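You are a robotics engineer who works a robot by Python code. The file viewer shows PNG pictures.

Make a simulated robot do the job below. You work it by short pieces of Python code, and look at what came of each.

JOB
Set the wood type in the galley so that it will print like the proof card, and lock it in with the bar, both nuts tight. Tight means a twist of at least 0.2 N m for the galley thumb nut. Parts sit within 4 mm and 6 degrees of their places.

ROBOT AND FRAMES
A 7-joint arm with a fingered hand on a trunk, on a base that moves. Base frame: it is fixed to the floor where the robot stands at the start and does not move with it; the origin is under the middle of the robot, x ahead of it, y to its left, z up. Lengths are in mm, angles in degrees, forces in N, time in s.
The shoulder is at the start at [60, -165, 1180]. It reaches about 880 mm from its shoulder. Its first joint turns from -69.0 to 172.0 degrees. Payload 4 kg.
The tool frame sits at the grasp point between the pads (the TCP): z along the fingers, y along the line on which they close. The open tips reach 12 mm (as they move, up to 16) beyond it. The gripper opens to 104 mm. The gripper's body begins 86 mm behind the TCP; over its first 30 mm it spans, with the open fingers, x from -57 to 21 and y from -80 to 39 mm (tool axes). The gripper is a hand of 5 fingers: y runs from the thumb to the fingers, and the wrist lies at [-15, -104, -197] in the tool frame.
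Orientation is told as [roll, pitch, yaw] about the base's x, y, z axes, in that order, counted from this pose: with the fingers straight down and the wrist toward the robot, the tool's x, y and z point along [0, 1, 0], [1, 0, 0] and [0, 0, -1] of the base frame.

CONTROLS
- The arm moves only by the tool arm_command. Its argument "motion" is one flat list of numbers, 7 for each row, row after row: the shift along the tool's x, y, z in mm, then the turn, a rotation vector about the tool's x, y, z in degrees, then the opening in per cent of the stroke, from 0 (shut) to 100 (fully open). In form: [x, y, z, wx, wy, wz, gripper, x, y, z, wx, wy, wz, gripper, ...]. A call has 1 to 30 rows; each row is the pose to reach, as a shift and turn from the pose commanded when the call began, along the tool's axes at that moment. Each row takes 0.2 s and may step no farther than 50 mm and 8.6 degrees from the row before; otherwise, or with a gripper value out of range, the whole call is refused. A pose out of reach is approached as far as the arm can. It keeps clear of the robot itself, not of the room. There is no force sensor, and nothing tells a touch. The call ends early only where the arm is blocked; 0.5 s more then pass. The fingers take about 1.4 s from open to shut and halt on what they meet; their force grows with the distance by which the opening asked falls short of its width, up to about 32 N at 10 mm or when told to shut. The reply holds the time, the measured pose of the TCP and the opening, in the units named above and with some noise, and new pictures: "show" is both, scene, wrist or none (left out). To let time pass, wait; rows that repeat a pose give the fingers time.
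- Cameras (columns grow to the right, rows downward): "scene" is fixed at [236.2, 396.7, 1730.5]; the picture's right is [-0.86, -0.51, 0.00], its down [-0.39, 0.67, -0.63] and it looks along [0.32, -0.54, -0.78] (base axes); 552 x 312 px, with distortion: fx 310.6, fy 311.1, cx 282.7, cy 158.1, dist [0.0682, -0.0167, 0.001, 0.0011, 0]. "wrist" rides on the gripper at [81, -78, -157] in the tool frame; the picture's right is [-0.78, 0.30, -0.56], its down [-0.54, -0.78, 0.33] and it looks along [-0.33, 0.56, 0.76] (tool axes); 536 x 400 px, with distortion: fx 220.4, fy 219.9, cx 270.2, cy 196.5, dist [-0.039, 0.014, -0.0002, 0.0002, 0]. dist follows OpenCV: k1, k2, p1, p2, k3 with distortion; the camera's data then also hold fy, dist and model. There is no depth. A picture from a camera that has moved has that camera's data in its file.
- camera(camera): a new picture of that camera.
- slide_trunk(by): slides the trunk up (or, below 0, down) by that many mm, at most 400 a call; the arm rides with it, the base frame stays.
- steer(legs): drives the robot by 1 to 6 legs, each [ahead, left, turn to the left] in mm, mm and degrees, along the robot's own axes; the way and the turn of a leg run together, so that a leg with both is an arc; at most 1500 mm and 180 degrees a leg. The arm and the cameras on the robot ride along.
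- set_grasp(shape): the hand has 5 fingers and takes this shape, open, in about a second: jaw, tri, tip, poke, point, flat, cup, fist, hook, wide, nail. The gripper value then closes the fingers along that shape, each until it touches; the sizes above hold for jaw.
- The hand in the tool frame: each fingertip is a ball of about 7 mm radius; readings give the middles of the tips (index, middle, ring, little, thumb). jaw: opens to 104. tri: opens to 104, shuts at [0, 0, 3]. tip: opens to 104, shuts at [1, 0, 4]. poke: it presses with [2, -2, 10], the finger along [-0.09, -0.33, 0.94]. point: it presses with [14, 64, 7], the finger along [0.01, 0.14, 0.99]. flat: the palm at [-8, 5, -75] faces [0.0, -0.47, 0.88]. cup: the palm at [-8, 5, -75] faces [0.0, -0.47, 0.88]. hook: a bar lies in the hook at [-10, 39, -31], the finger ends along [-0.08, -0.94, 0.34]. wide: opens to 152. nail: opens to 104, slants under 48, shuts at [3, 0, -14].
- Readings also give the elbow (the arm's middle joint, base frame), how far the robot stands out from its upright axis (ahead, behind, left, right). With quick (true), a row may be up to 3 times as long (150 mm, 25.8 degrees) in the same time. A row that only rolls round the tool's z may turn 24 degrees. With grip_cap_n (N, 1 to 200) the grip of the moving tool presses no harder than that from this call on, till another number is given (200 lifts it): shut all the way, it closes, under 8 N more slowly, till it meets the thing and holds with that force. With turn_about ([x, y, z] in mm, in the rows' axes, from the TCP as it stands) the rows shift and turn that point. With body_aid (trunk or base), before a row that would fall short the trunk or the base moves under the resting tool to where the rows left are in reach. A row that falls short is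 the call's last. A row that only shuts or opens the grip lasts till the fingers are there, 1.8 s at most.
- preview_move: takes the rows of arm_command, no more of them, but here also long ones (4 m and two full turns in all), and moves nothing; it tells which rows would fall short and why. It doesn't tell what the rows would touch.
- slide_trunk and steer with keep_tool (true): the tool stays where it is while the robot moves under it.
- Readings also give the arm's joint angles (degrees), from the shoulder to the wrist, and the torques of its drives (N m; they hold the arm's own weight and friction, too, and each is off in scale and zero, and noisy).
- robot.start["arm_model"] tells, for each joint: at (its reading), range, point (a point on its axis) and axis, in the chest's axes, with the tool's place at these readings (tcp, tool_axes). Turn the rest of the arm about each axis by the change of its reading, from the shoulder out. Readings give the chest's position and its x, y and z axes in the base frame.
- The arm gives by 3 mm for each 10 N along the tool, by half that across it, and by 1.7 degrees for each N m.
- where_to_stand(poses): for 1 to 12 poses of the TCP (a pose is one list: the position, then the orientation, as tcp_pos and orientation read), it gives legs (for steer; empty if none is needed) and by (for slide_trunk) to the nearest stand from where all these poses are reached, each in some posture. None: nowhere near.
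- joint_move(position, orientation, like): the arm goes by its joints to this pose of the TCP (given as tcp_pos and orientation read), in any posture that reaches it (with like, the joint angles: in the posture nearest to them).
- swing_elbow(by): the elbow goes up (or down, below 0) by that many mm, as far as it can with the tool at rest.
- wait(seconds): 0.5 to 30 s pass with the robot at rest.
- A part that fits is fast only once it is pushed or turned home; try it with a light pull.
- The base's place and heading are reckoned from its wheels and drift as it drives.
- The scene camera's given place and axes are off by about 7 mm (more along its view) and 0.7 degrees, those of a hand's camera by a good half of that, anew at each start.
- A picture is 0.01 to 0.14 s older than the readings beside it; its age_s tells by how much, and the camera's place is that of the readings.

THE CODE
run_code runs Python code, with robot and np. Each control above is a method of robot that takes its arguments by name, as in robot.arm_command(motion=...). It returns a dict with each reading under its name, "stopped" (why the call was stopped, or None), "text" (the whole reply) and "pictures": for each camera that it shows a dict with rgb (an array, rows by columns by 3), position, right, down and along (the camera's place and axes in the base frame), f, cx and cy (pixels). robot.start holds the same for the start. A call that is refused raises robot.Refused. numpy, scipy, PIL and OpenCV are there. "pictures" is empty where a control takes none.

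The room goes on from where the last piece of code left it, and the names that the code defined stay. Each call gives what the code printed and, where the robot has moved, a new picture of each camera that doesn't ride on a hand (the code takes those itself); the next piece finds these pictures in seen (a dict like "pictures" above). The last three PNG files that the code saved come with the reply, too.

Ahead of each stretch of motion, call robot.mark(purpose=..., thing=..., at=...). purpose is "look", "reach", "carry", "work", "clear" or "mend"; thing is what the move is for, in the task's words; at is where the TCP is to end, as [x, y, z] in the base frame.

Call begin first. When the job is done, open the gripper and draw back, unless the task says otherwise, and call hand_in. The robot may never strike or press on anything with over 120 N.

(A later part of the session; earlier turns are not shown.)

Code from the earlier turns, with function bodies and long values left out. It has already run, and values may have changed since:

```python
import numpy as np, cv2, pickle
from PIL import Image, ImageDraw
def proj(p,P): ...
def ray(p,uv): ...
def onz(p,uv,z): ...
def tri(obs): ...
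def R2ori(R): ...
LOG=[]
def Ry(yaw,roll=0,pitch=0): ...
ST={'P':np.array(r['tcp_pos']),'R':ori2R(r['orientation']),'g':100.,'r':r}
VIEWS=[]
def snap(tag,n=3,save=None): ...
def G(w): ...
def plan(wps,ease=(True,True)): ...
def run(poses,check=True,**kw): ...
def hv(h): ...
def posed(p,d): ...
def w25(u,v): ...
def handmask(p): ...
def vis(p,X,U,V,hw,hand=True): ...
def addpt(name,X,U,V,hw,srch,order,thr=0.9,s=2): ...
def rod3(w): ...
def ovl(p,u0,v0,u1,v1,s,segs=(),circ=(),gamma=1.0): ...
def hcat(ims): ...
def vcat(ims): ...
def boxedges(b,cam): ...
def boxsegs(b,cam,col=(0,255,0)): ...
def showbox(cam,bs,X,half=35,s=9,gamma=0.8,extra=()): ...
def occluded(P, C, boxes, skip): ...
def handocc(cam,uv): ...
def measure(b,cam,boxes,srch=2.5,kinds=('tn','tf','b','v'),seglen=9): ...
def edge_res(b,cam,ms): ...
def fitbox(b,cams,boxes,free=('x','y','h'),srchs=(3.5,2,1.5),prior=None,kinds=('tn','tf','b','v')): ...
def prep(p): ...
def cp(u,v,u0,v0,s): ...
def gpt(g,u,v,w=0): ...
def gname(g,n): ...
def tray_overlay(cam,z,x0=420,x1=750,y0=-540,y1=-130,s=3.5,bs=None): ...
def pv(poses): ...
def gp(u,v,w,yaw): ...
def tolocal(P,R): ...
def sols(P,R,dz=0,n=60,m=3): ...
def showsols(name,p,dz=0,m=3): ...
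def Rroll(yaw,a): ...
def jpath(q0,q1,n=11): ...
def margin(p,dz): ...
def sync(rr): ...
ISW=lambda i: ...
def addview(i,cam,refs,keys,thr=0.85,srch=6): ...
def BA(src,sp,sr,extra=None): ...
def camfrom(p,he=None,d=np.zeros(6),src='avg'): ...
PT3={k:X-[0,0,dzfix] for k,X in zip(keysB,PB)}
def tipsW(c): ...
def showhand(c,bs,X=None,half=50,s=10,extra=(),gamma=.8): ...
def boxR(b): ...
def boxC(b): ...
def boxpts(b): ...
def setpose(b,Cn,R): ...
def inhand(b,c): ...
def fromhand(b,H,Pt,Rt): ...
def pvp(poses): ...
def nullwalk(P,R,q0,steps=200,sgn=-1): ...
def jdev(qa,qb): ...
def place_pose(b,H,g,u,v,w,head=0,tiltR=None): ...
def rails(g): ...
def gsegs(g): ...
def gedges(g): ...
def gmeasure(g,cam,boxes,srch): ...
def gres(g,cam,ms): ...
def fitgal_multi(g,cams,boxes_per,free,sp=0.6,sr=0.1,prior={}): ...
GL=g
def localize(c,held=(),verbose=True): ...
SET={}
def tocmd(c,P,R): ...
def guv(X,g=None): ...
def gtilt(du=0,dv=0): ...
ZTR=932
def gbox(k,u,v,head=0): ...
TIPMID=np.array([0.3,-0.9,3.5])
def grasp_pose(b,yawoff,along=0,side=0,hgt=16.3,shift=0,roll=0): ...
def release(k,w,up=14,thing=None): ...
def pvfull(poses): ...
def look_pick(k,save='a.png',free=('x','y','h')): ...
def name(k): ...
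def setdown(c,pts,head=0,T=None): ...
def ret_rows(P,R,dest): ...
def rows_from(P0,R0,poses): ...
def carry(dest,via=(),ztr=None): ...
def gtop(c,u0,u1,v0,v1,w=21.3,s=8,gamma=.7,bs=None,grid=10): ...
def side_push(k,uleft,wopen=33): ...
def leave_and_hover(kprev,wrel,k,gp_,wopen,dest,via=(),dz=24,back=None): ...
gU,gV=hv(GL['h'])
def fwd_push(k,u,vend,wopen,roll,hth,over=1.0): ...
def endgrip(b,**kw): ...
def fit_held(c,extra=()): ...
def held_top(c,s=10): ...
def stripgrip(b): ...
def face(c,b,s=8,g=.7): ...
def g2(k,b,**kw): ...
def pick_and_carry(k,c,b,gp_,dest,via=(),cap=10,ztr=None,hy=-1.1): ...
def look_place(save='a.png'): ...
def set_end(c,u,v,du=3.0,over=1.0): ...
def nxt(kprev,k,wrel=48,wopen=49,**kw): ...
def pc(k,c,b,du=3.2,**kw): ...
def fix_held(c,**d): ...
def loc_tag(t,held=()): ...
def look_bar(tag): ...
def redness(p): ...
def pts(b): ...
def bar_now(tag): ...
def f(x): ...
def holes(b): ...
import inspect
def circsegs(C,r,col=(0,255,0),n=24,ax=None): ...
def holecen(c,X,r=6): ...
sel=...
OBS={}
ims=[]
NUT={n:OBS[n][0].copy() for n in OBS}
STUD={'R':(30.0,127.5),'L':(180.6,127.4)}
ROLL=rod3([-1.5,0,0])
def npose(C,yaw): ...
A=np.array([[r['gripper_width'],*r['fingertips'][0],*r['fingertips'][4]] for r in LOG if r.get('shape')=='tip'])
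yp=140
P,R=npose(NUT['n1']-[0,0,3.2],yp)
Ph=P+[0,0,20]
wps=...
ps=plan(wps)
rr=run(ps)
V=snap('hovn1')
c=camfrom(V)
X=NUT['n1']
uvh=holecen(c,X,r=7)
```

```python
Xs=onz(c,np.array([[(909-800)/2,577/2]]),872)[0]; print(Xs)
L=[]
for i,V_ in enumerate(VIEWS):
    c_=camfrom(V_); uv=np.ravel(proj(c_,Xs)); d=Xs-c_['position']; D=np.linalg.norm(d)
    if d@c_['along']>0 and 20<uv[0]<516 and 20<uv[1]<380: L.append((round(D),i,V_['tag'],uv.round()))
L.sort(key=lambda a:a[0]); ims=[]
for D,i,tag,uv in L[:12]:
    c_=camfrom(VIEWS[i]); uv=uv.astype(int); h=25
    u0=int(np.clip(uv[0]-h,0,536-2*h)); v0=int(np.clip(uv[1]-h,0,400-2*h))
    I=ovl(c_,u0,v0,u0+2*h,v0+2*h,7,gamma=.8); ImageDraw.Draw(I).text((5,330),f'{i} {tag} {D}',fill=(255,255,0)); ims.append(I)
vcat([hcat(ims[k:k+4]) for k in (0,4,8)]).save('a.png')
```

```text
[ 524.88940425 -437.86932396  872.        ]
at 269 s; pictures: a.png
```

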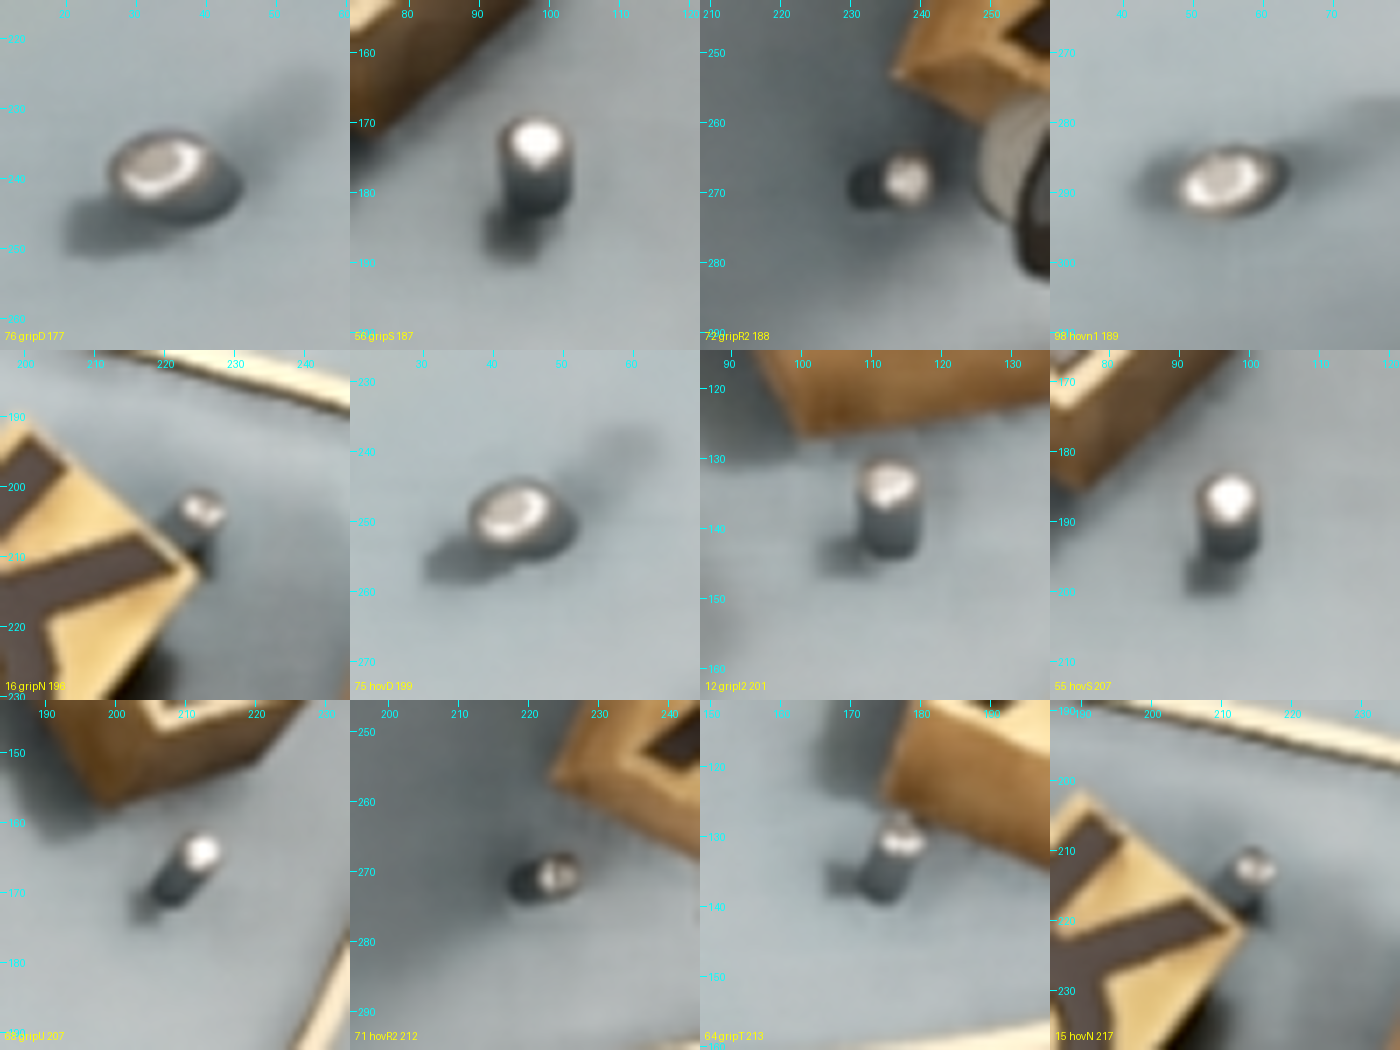

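```python
X=onz(c,np.array([[255.6,239.3]]),NUT['n1'][2])[0]; print(X.round(2))
X=(X+NUT['n1'])/2
P,R=npose(X-[0,0,3.4],yp); Pc,Rc_=tocmd(c,P,R); print((Pc-P).round(2))
ps=plan([(Pc,Rc_,G(35),12,0)])
robot.mark(purpose='reach',thing='galley thumb nut',at=[float(v) for v in Pc])
rr=run(ps+[(Pc,Rc_,0)],grip_cap_n=12); print(rr['fingertips'])
V=snap('gripn1'); c=camfrom(V); print([t.round(1) for t in tipsW(c)])
hcat([showhand(c,[],X=X,half=40,s=10,extra=circsegs(X,13)+circsegs(X,3,(0,255,255)),gamma=.6),showhand(c,[],X=X,half=40,s=10,gamma=.6)]).save('a.png')
```

```text
[ 524.67 -300.38  885.54]
[-0.49 -0.02 -0.32]
t 271.5 tcp [525.1, -298.2, 885.6] [0.1, -1.6, 139.6] w 20.8 err [1.3 1.5 0.3] rows 3
[[0.1, 15.2, 4.2], [-8.6, -3.3, -50.6], [-25.6, -6.6, -59.4], [-35.7, -7.3, -65.1], [0.3, -19.3, 2.1]]
[array([ 512.9, -289.2,  881.6]), array([ 539.1, -311.7,  882.8])]
at 271 s; pictures: scene, a.png
```

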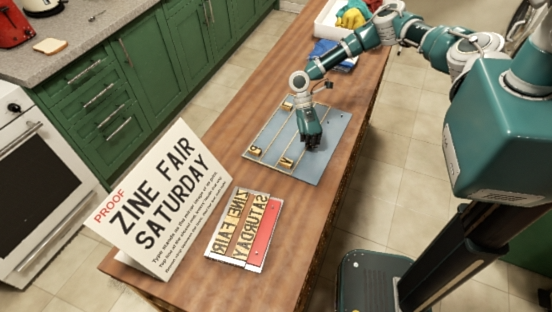

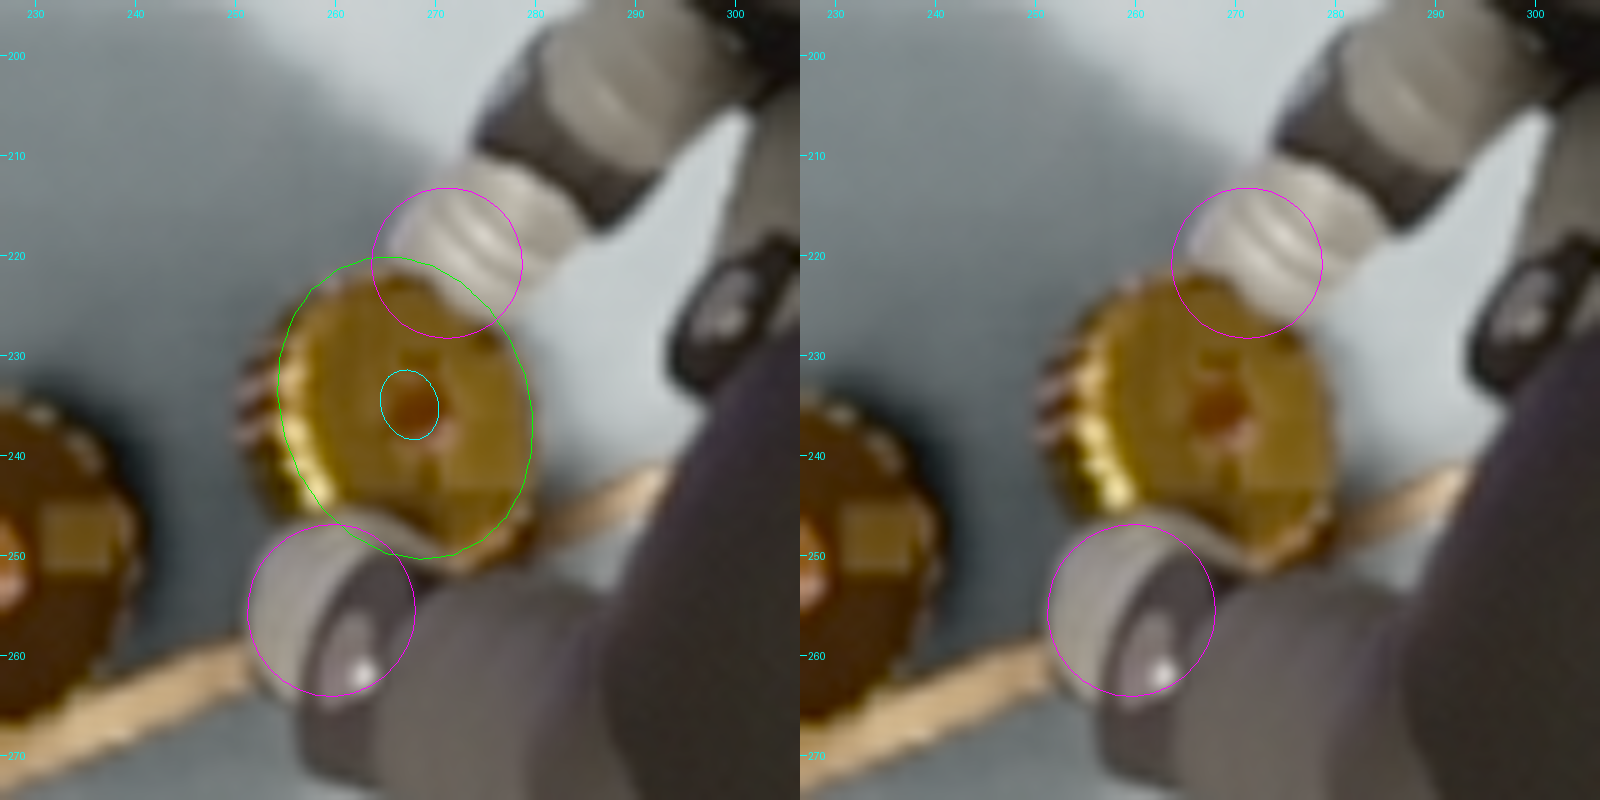

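```python
Xn=onz(c,np.array([[267.9,235.9]]),NUT['n1'][2])[0]
NH={'top':c['Rt'].T@(Xn-c['Pt']),'ax':c['Rt'].T@np.array([0,0,1.])}; print(Xn.round(2),NH)
NHT=15.7
def nutpose(C,yaw):
    """tool pose with the held nut's top centre at C"""
    R=Ry(yaw)@ROLL
    return np.array(C,float)-R@NH['top'],R
y0=185
Ph,Rh=nutpose(gpt(GL,*STUD['R'],24.5+NHT+12),y0); print(Ph)
wps=[(np.array([ST['P'][0],ST['P'][1],ZTR+2]),ST['R'],0,22,14),(np.array([Ph[0],Ph[1],ZTR+2]),Rh,0,45,10),(Ph,Rh,0,15,0)]
ps=plan(wps); print(len(ps)); pvfull(ps+[(*nutpose(gpt(GL,*STUD['R'],38),y),0) for y in np.linspace(y0,-55,7)])
robot.mark(purpose='carry',thing='galley thumb nut',at=[float(v) for v in nutpose(gpt(GL,*STUD['R'],24.5+NHT),y0)[0]])
rr=run(ps); print(rr['joint angles'],rr['fingertips'],rr['joint torques'])
V=snap('overR',n=5); c0=camfrom(V); c=localize(c0)
Xn=c['Pt']+c['Rt']@NH['top']; print('nut top',guv(Xn).round(2))
S=gpt(GL,*STUD['R'],24.5)
ex=circsegs(Xn,13)+circsegs(Xn,3,(0,255,255))+circsegs(Xn-[0,0,10],13,(255,0,0))+circsegs(S,3,(255,255,0))+circsegs(S-[0,0,13.8],3,(255,255,0))
hcat([showhand(c,[SET['bar']],X=Xn-[0,0,10],half=45,s=9,extra=ex,gamma=.6),showhand(c,[],X=Xn-[0,0,10],half=45,s=9,gamma=.6)]).save('a.png')
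Image.fromarray(V['rgb'].astype(np.uint8)).resize((1072,800),Image.LANCZOS).save('b.png')
```

```text
[ 525.53 -300.33  885.54] {'top': array([ 0.43385627, -1.55117444, -0.20031056]), 'ax': array([ 0.00264553,  0.02678278, -0.99963778])}
[508.30409394  -4.49645116 921.56889075]
10
t 273.9 tcp [509.9, -4.5, 921.4] [0.1, -1.3, -175.1] w 20.7 err [ 1.6 -0.  -0.2] rows 10
[70.8, 13.9, -92.3, 60.1, 111.1, -92.7, -118.4] [[0.1, 15.2, 4.2], [-7.5, -2.7, -59.7], [-25.5, -5.4, -65.0], [-35.6, -5.3, -70.5], [1.3, -18.3, 2.9]] [19.6, -2.04, 7.15, 2.47, 0.96, -0.4, -0.15]
loc [10] [ 0.03 -0.12 -0.06 -0.01  0.03 -0.33] dTCP [ 0.36  0.36 -0.02]
nut top [ 30.   125.77  52.22]
at 274 s; pictures: scene, a.png, b.png
```

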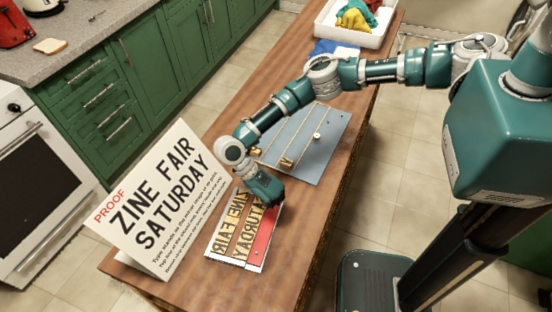

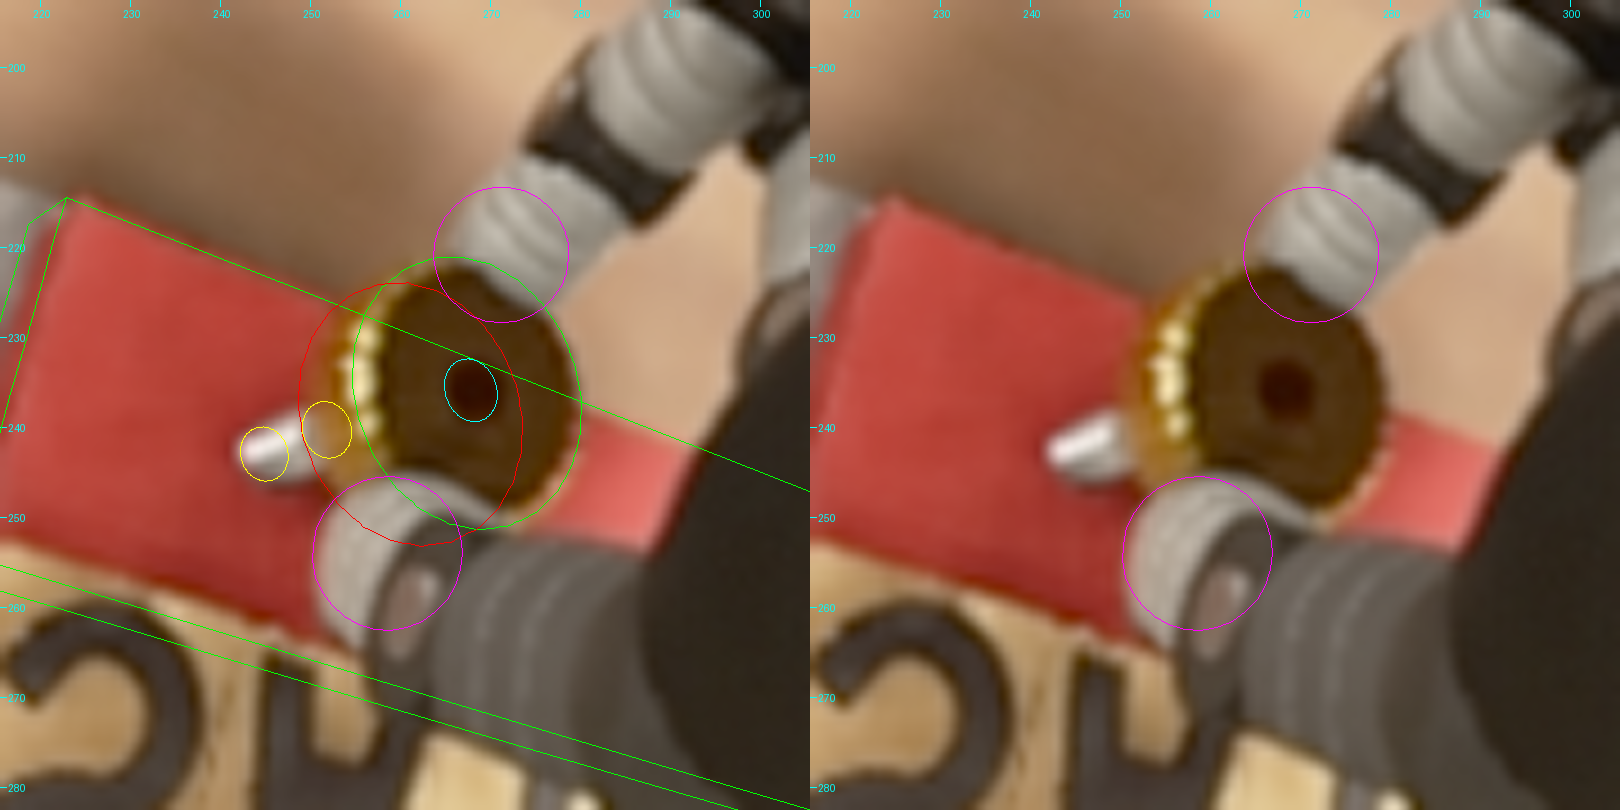

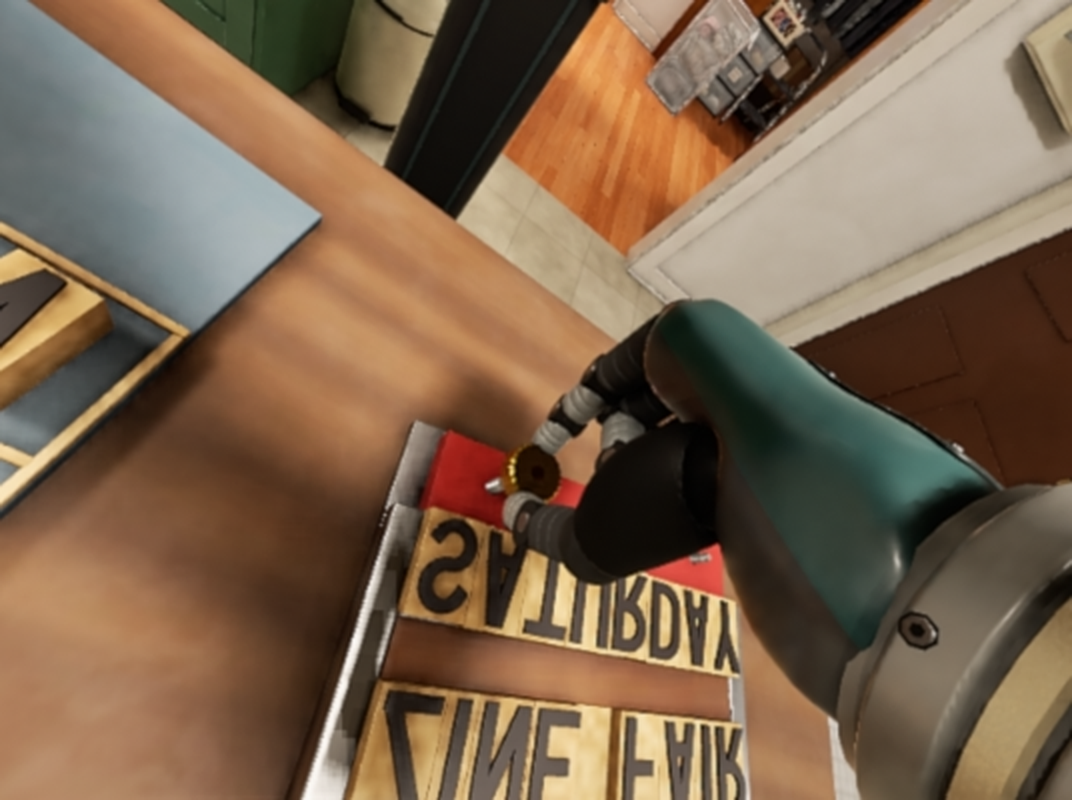

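```python
d=ray(c,np.array([[268.3,235.8]]))[0]; D=np.linalg.norm(Xn-c['position']); Xn2=c['position']+d*D
NH['top']=c['Rt'].T@(Xn2-c['Pt']); print(NH['top'].round(2),guv(Xn2).round(2))
P1,R1=tocmd(c,*nutpose(gpt(GL,*STUD['R'],24.5+NHT+4),y0))
P2,R2=tocmd(c,*nutpose(gpt(GL,*STUD['R'],24.5+NHT-1.5),y0))
ps=plan([(P1,R1,0,6,1),(P2,R2,0,3,0)])
rr=run(ps); print(rr['fingertips'],rr['joint torques'])
def nutview(tag,stud,hole=None,n=5,save='a.png',half=40,s=10,wt=None):
    V=snap(tag,n=n); c=localize(camfrom(V))
    Xn=c['Pt']+c['Rt']@NH['top'] if wt is None else gpt(GL,*STUD[stud],wt)
    print('model nut top',guv(Xn).round(2),'tips',[guv(t).round(1) for t in tipsW(c)])
    ex=circsegs(Xn,13)+circsegs(Xn,3,(0,255,255))+circsegs(Xn-[0,0,10],13,(255,0,0))+circsegs(gpt(GL,*STUD[stud],10.7),3,(255,255,0))
    hcat([showhand(c,[SET['bar']],X=Xn-[0,0,8],half=half,s=s,extra=ex,gamma=.6),showhand(c,[],X=Xn-[0,0,8],half=half,s=s,gamma=.6)]).save(save)
    return c
c=nutview('onR','R')
```

```text
[ 0.21 -1.37 -0.4 ] [ 30.25 125.9   52.43]
t 275.0 tcp [507.2, -4.6, 907.6] [0.0, -1.6, -174.6] w 20.7 err [ 0.4  0.6 -0.2] rows 4
[[0.1, 15.2, 4.2], [-7.5, -2.7, -59.7], [-25.5, -5.4, -65.0], [-35.6, -5.3, -70.5], [1.3, -18.3, 2.9]] [19.34, -2.53, 6.26, 2.69, 1.04, -0.33, -0.24]
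loc [9] [ 0.17 -0.82 -0.23 -0.05  0.02 -0.2 ] dTCP [ 0.36 -0.64 -0.26]
model nut top [ 29.91 128.78  38.82] tips [array([ 32.8, 145.2,  34.7]), array([ 26. , 112.4,  35. ])]
at 275 s; pictures: scene, a.png
```

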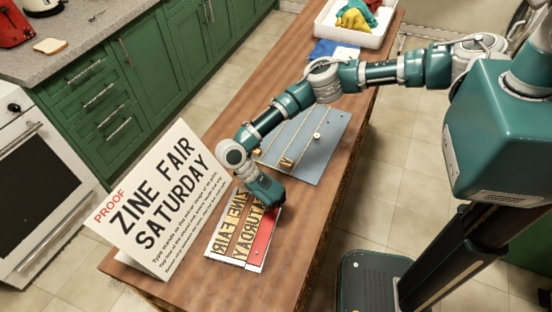

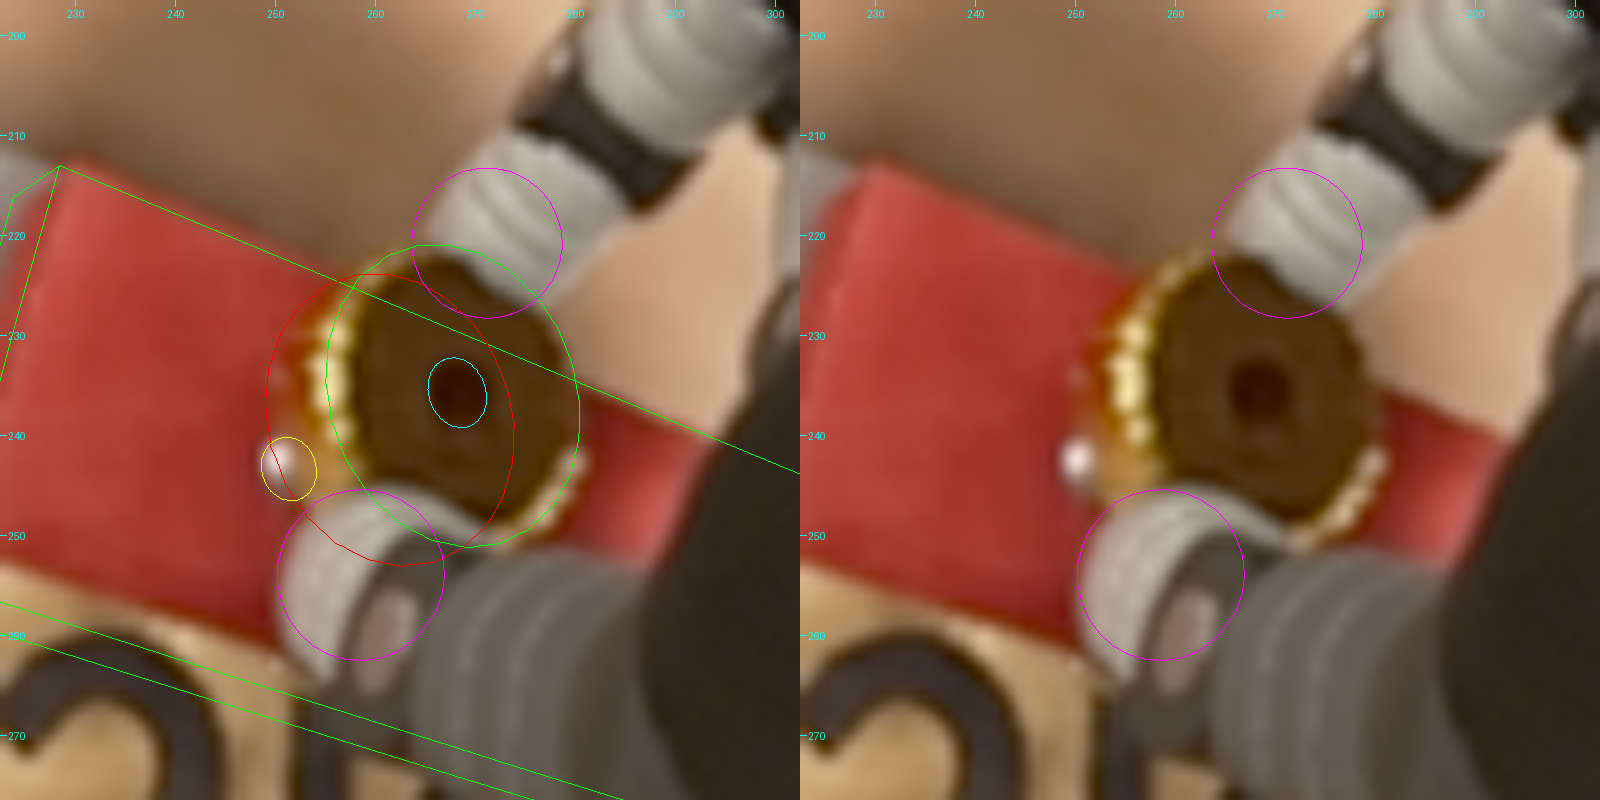

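```python
P2=ST['P']+gU*1.0-[0,0,3.0]
rr=run([(ST['P']+gU*1.0-[0,0,1.0],ST['R'],0),(P2,ST['R'],0)]); print(rr['fingertips'],rr['joint torques'])
c=nutview('onR2','R')
```

```text
t 275.8 tcp [509.2, -4.1, 903.8] [0.0, -1.6, -174.6] w 20.7 err [ 1.4  0.8 -1. ] rows 2
[[0.1, 15.2, 4.2], [-7.5, -2.7, -59.7], [-25.5, -5.4, -65.0], [-35.6, -5.3, -70.5], [1.3, -18.3, 2.9]] [19.55, -2.88, 7.1, 2.17, 0.81, -0.43, -0.33]
loc [9] [ 0.12 -0.5  -0.18 -0.03  0.03 -0.23] dTCP [ 0.33 -0.23 -0.18]
model nut top [ 29.41 126.95  34.24] tips [array([ 32.3, 143.4,  30.1]), array([ 25.5, 110.5,  30.5])]
at 276 s; pictures: scene, a.png
```

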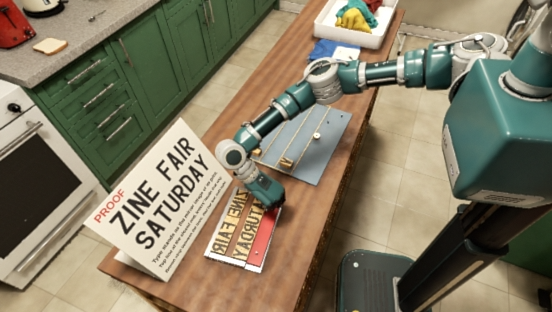

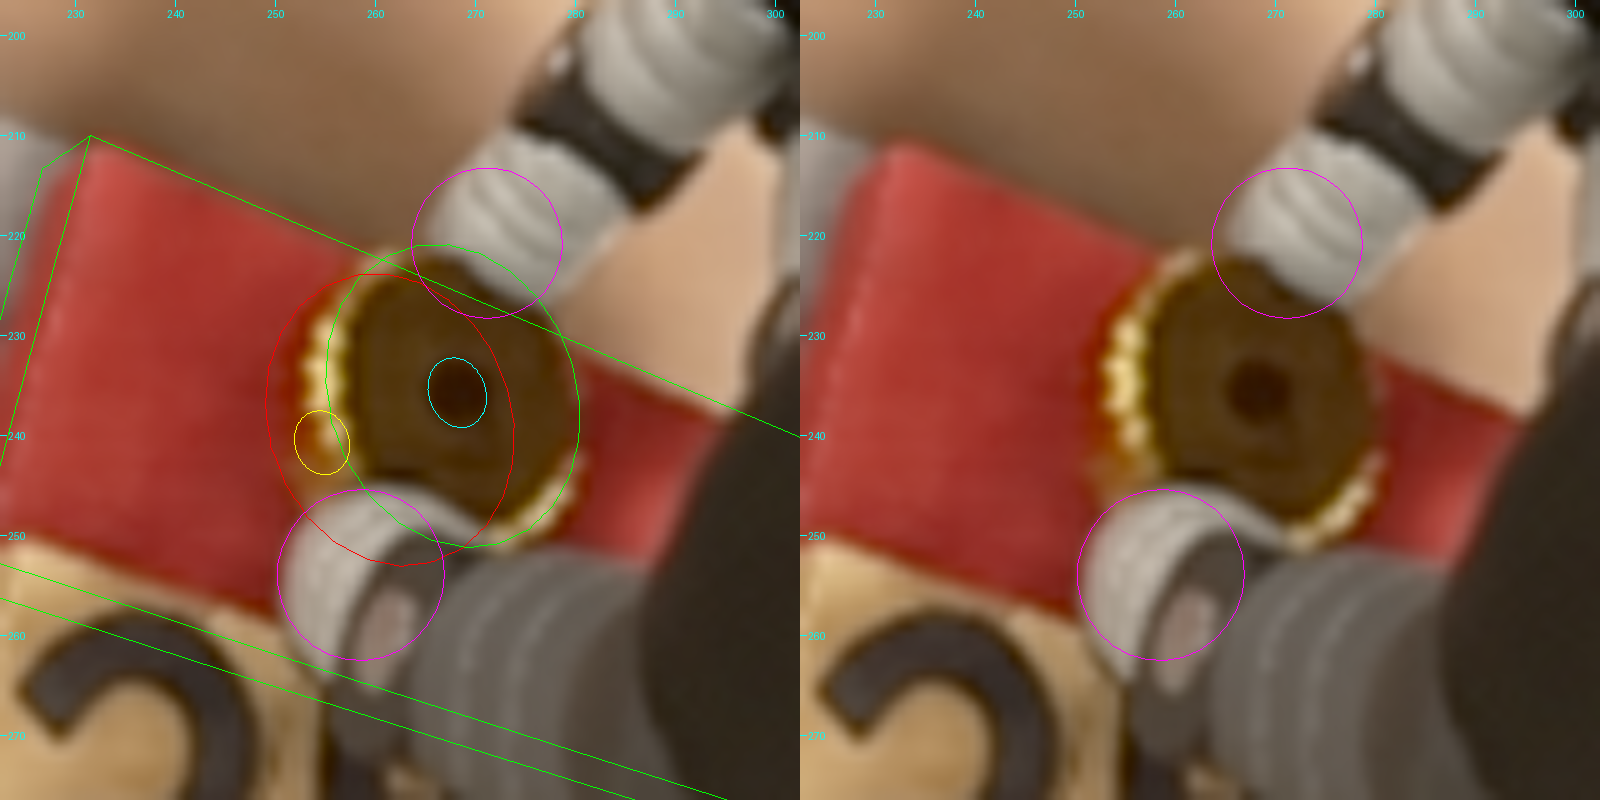

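```python
def turnrows(Cc,ya,yb,dz=0,g=0,step=8.0,off=None):
    """rows turning the commanded pose about the vertical through Cc (command frame) from the present pose"""
    n=max(1,int(np.ceil(abs(yb-ya)/step))); out=[]
    for k in range(1,n+1):
        t=k/n; Q=rod3([0,0,(yb-ya)*t]); out.append((Cc+Q@(ST['P']-Cc)+np.array([0,0,dz*t])+(0 if off is None else np.array(off)*t),Q@ST['R'],g))
    return out
def cyaw():
    y=R2ori(ST['R'])[2]; return y+360 if y<-130 else y
Cc=ST['P']+ST['R']@NH['top']; print('cmd centre',guv(Cc).round(2),cyaw())
tgt=gpt(GL,*STUD['R'],0); off=(tgt-Cc)*[1,1,0]*0.5
robot.mark(purpose='work',thing='galley thumb nut',at=[float(v) for v in ST['P']-[0,0,3]])
rr=run(turnrows(Cc,cyaw(),140,dz=-2.8,off=off)); print(rr['fingertips'],rr['joint torques'])
c=nutview('onR3','R')
```

```text
cmd centre [ 30.   128.23  35.68] 185.43161832318248
t 277.4 tcp [510.4, -3.3, 902.7] [-0.1, -1.8, 139.9] w 20.7 err [1.8 0.5 0.7] rows 6
[[0.1, 15.2, 4.2], [-7.5, -2.7, -59.7], [-25.5, -5.4, -65.0], [-35.6, -5.3, -70.5], [1.3, -18.3, 2.9]] [18.07, -0.29, 8.4, 3.19, 0.93, 0.19, -0.22]
loc [19] [ 0.32  0.01 -0.19 -0.04  0.04 -0.17] dTCP [ 0.56 -0.06 -0.27]
model nut top [ 29.54 126.8   33.08] tips [array([ 43.3, 136.3,  29. ]), array([ 15.1, 118.1,  29.3])]
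at 277 s; pictures: scene, a.png
```

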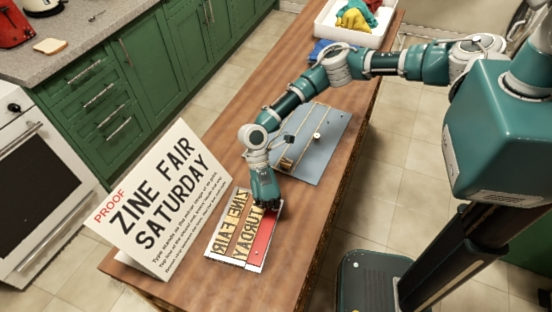

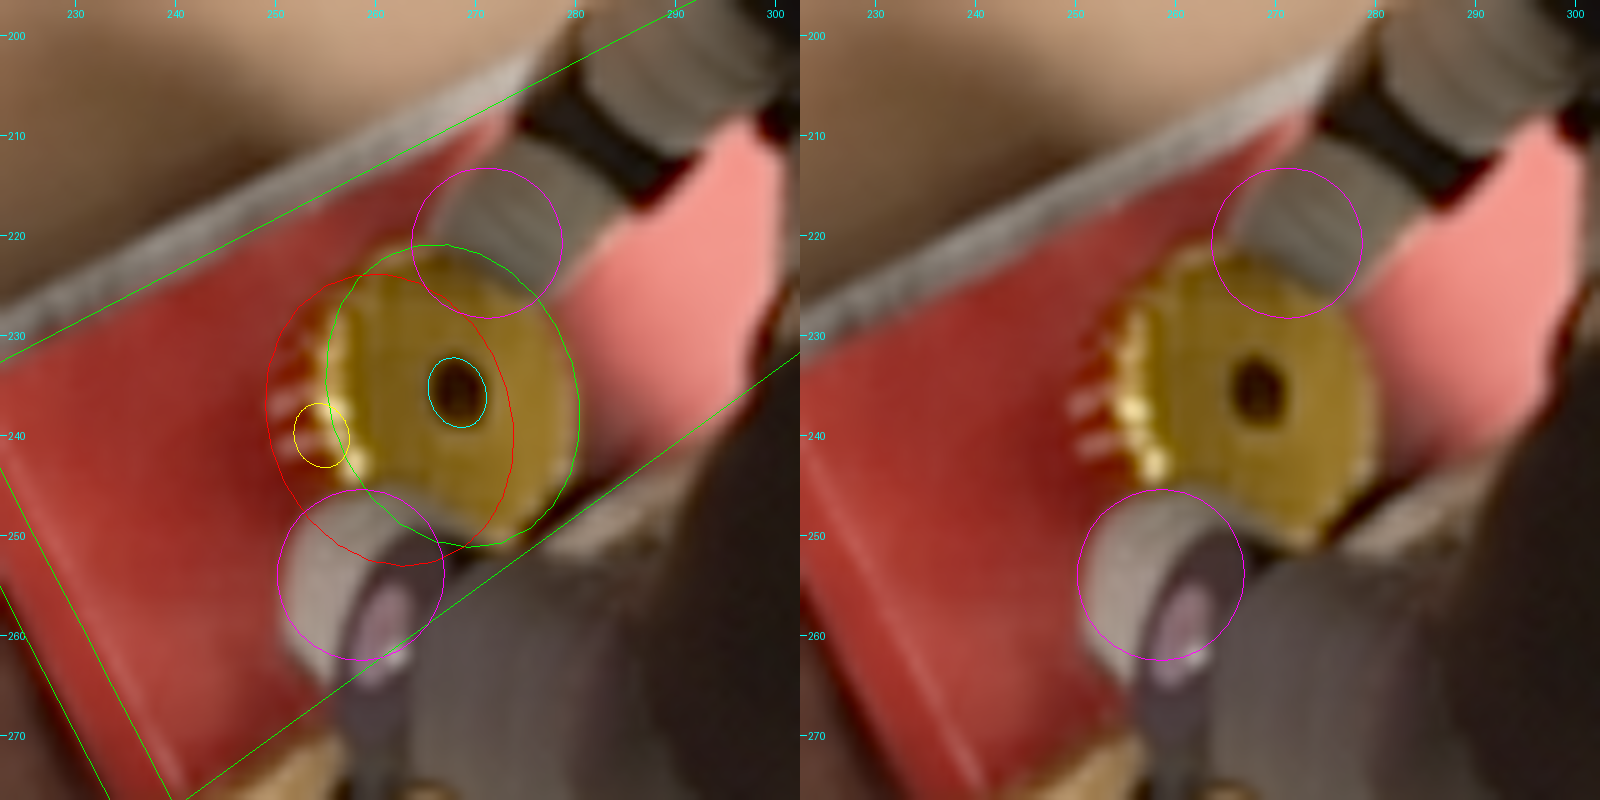

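```python
Cc=ST['P']+ST['R']@NH['top']; print('cmd centre',guv(Cc).round(2),cyaw())
rr=run(turnrows(Cc,cyaw(),108,dz=-3.0,off=-gU*0.4+gV*0.3)); print(rr['fingertips'],rr['joint torques'])
c=nutview('onR4','R')
```

```text
cmd centre [ 30.   127.87  32.88] 140.0
t 278.6 tcp [510.5, -3.2, 899.7] [-0.2, -1.5, 107.9] w 20.3 err [1.7 0.1 0.7] rows 4
[[0.1, 15.2, 4.2], [-7.5, -2.7, -59.7], [-25.5, -5.4, -65.0], [-35.6, -5.3, -70.5], [0.0, -18.7, 2.4]] [15.89, -0.43, 6.79, 2.68, 0.31, 0.57, -0.17]
loc [30] [-0.29 -0.11  0.04  0.02 -0.    0.02] dTCP [-0.33 -0.04  0.08]
model nut top [ 29.61 127.55  30.59] tips [array([ 46.3, 128.3,  26.4]), array([ 12.4, 126.4,  27.3])]
at 279 s; pictures: scene, a.png
```

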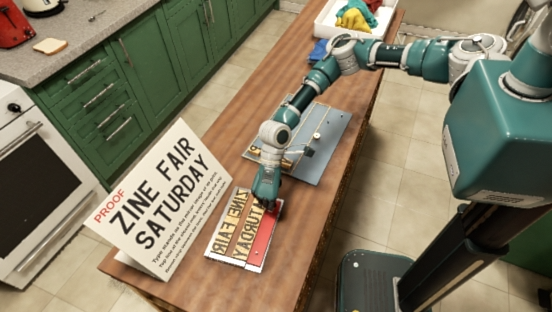

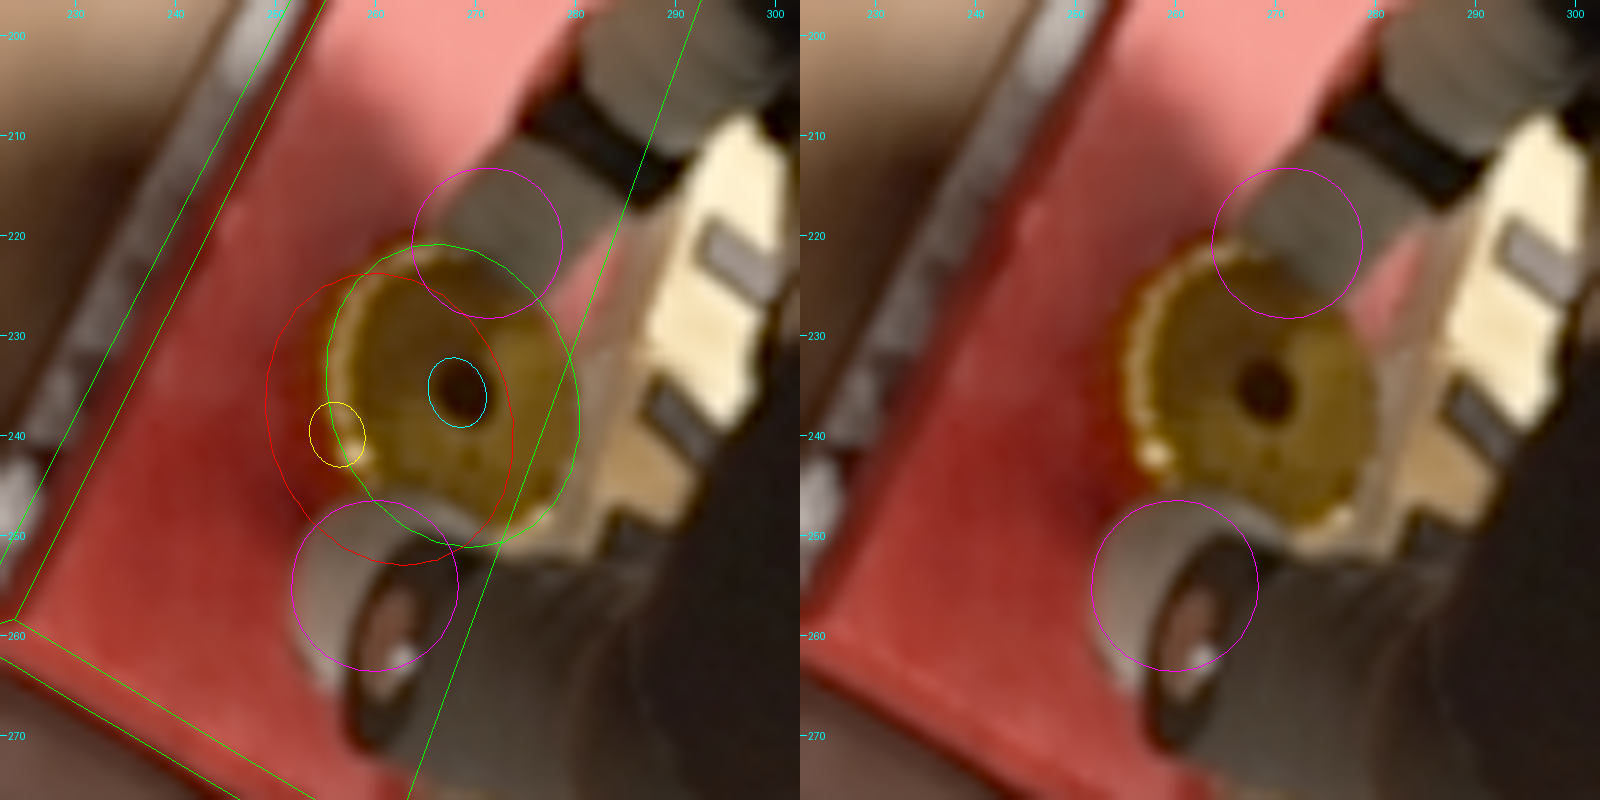

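```python
def holeh(c,stud,w0,r=6,uv=None):
    if uv is None: uv=holecen(c,gpt(GL,*STUD[stud],w0),r=r)
    d=ray(c,np.array([uv]))[0]; A0=gpt(GL,*STUD[stud],0); o=c['position']
    M=np.array([d,[0,0,-1.]]).T; t,res,_,_=np.linalg.lstsq(M,A0-o,rcond=None); X=o+d*t[0]
    return t[1],np.linalg.norm(X-(A0+[0,0,t[1]])),uv
print(holeh(c,'R',30.6))
Cc=ST['P']+ST['R']@NH['top']; print('cmd centre',guv(Cc).round(2),cyaw())
rr=run(turnrows(Cc,cyaw(),65,dz=-0.8)); print(rr['fingertips'],rr['joint torques'])
c=nutview('onR5','R'); print(holeh(c,'R',30.6))
```

```text
(np.float64(31.052923032236222), np.float64(0.560322461492897), array([268.57204136, 234.70922701]))
cmd centre [ 30.3  128.27  29.88] 108.00000000000003
t 280.2 tcp [510.3, -3.8, 900.3] [0.3, -1.7, 64.8] w 20.2 err [ 0.4 -0.3  2.1] rows 6
[[0.2, 15.5, 4.1], [-7.5, -2.7, -59.7], [-25.5, -5.4, -65.0], [-36.5, -5.3, -69.4], [-1.0, -19.2, 2.5]] [13.45, -0.66, 7.31, 3.39, -0.23, 0.49, -0.14]
loc [27] [ 0.12  0.48 -0.07 -0.02 -0.01  0.13] dTCP [ 0.04  0.66 -0.08]
model nut top [ 29.94 127.68  31.17] tips [array([ 43. , 116.8,  27.2]), array([ 15.6, 138.1,  27.7])]
(np.float64(32.01010501953071), np.float64(0.3850530855231762), array([269.16210729, 235.90150852]))
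at 280 s; pictures: scene, a.png
```

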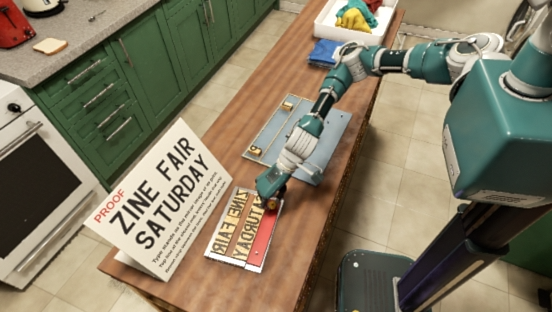

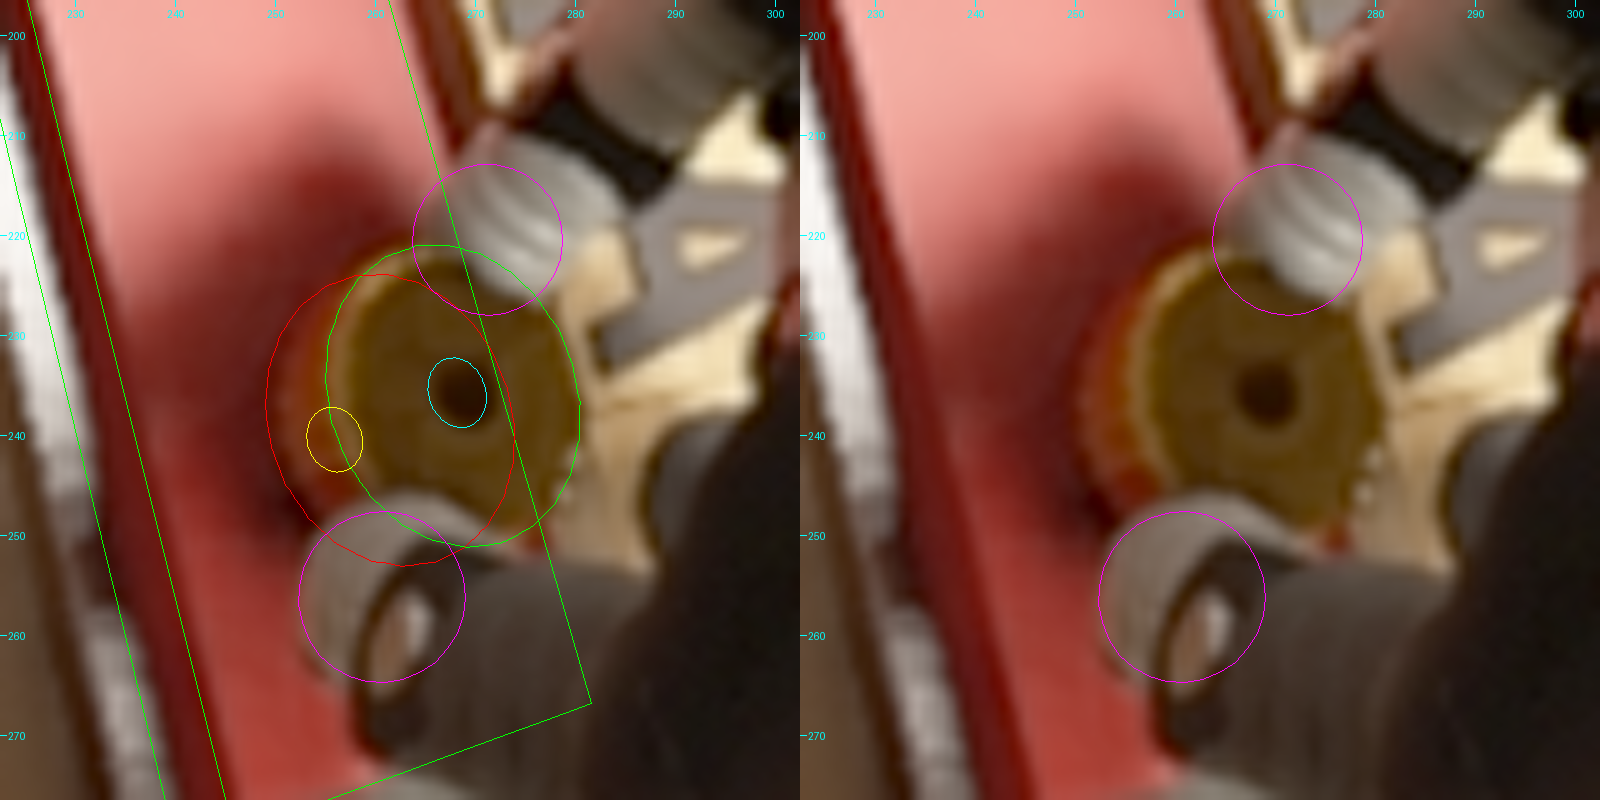

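```python
TA=np.array([0.2,-1.2,0.])
def prof(tot,vmax):
    """eased steps summing to tot"""
    for n in range(2,30):
        w=np.minimum(np.minimum(8.0*(np.arange(n)+1),8.0*(n-np.arange(n))),vmax)
        if w.sum()>=abs(tot): return np.cumsum(w/w.sum()*tot)
def stroke(ya,yb,dz=0,pre=0,op=30,vb=16,vf=12,off=(0,0,0),release=True,**kw):
    """from the present (closed) pose: ease by pre (mm up), open, roll to yaw ya, pinch, roll to yb"""
    y=cyaw(); R0=ST['R']; up=R0.T@np.array([0,0,1.]); rows=[]; s=up*pre
    if pre: rows.append([*s,0,0,0,0])
    if release: rows.append([*s,0,0,0,G(op)])
    s=s+up*dz+R0.T@np.array(off,float)
    for a in prof(y-ya,vb): rows.append([*s,0,0,a,G(op)])
    rows.append([*s,0,0,y-ya,0])
    for a in prof(ya-yb,vf): rows.append([*s,0,0,y-ya+a,0])
    rr=robot.arm_command(motion=[round(float(v),3) for r in rows for v in r],turn_about=[float(v) for v in TA],**kw)
    R1=R0@rod3([0,0,y-yb]); ST['P']=ST['P']+R0@(TA+s)-R1@TA; ST['R']=R1; ST['g']=0; ST['r']=rr; LOG.append(rr)
    print('t',rr['t'],rr['stopped'],rr['orientation'],'w',rr['gripper_width'],'err',(np.array(rr['tcp_pos'])-ST['P']).round(1),'tips',rr['fingertips'][0],rr['fingertips'][4],'tq',rr['joint torques'],len(rows))
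    if rr['stopped']: print(rr['text']); raise RuntimeError('stopped')
    return rr
print('cmd ball w',guv(ST['P']+ST['R']@TIPMID).round(2))
robot.mark(purpose='work',thing='galley thumb nut',at=[float(v) for v in ST['P']])
rr=stroke(150,62,pre=2.6)
c=nutview('R_s1','R'); print(holeh(c,'R',31))
```

```text
cmd ball w [ 30.8  127.96  25.19]
t 285.7 None [0.3, -1.6, 61.7] w 20.3 err [ 3.1 -1.9  0.8] tips [1.4, 15.9, 4.9] [-0.3, -18.4, 3.4] tq [14.26, -2.68, 8.21, 4.75, 0.25, 1.17, 0.01] 18
loc [27] [ 0.28  0.27 -0.12 -0.03 -0.01  0.06] dTCP [ 0.27  0.3  -0.12]
model nut top [ 28.25 126.19  31.63] tips [array([ 41.8, 115.2,  26.8]), array([ 15.6, 137.4,  27.3])]
(np.float64(31.440402404760718), np.float64(0.2818939951896145), array([266.45223258, 234.55092536]))
at 286 s; pictures: scene, a.png
```

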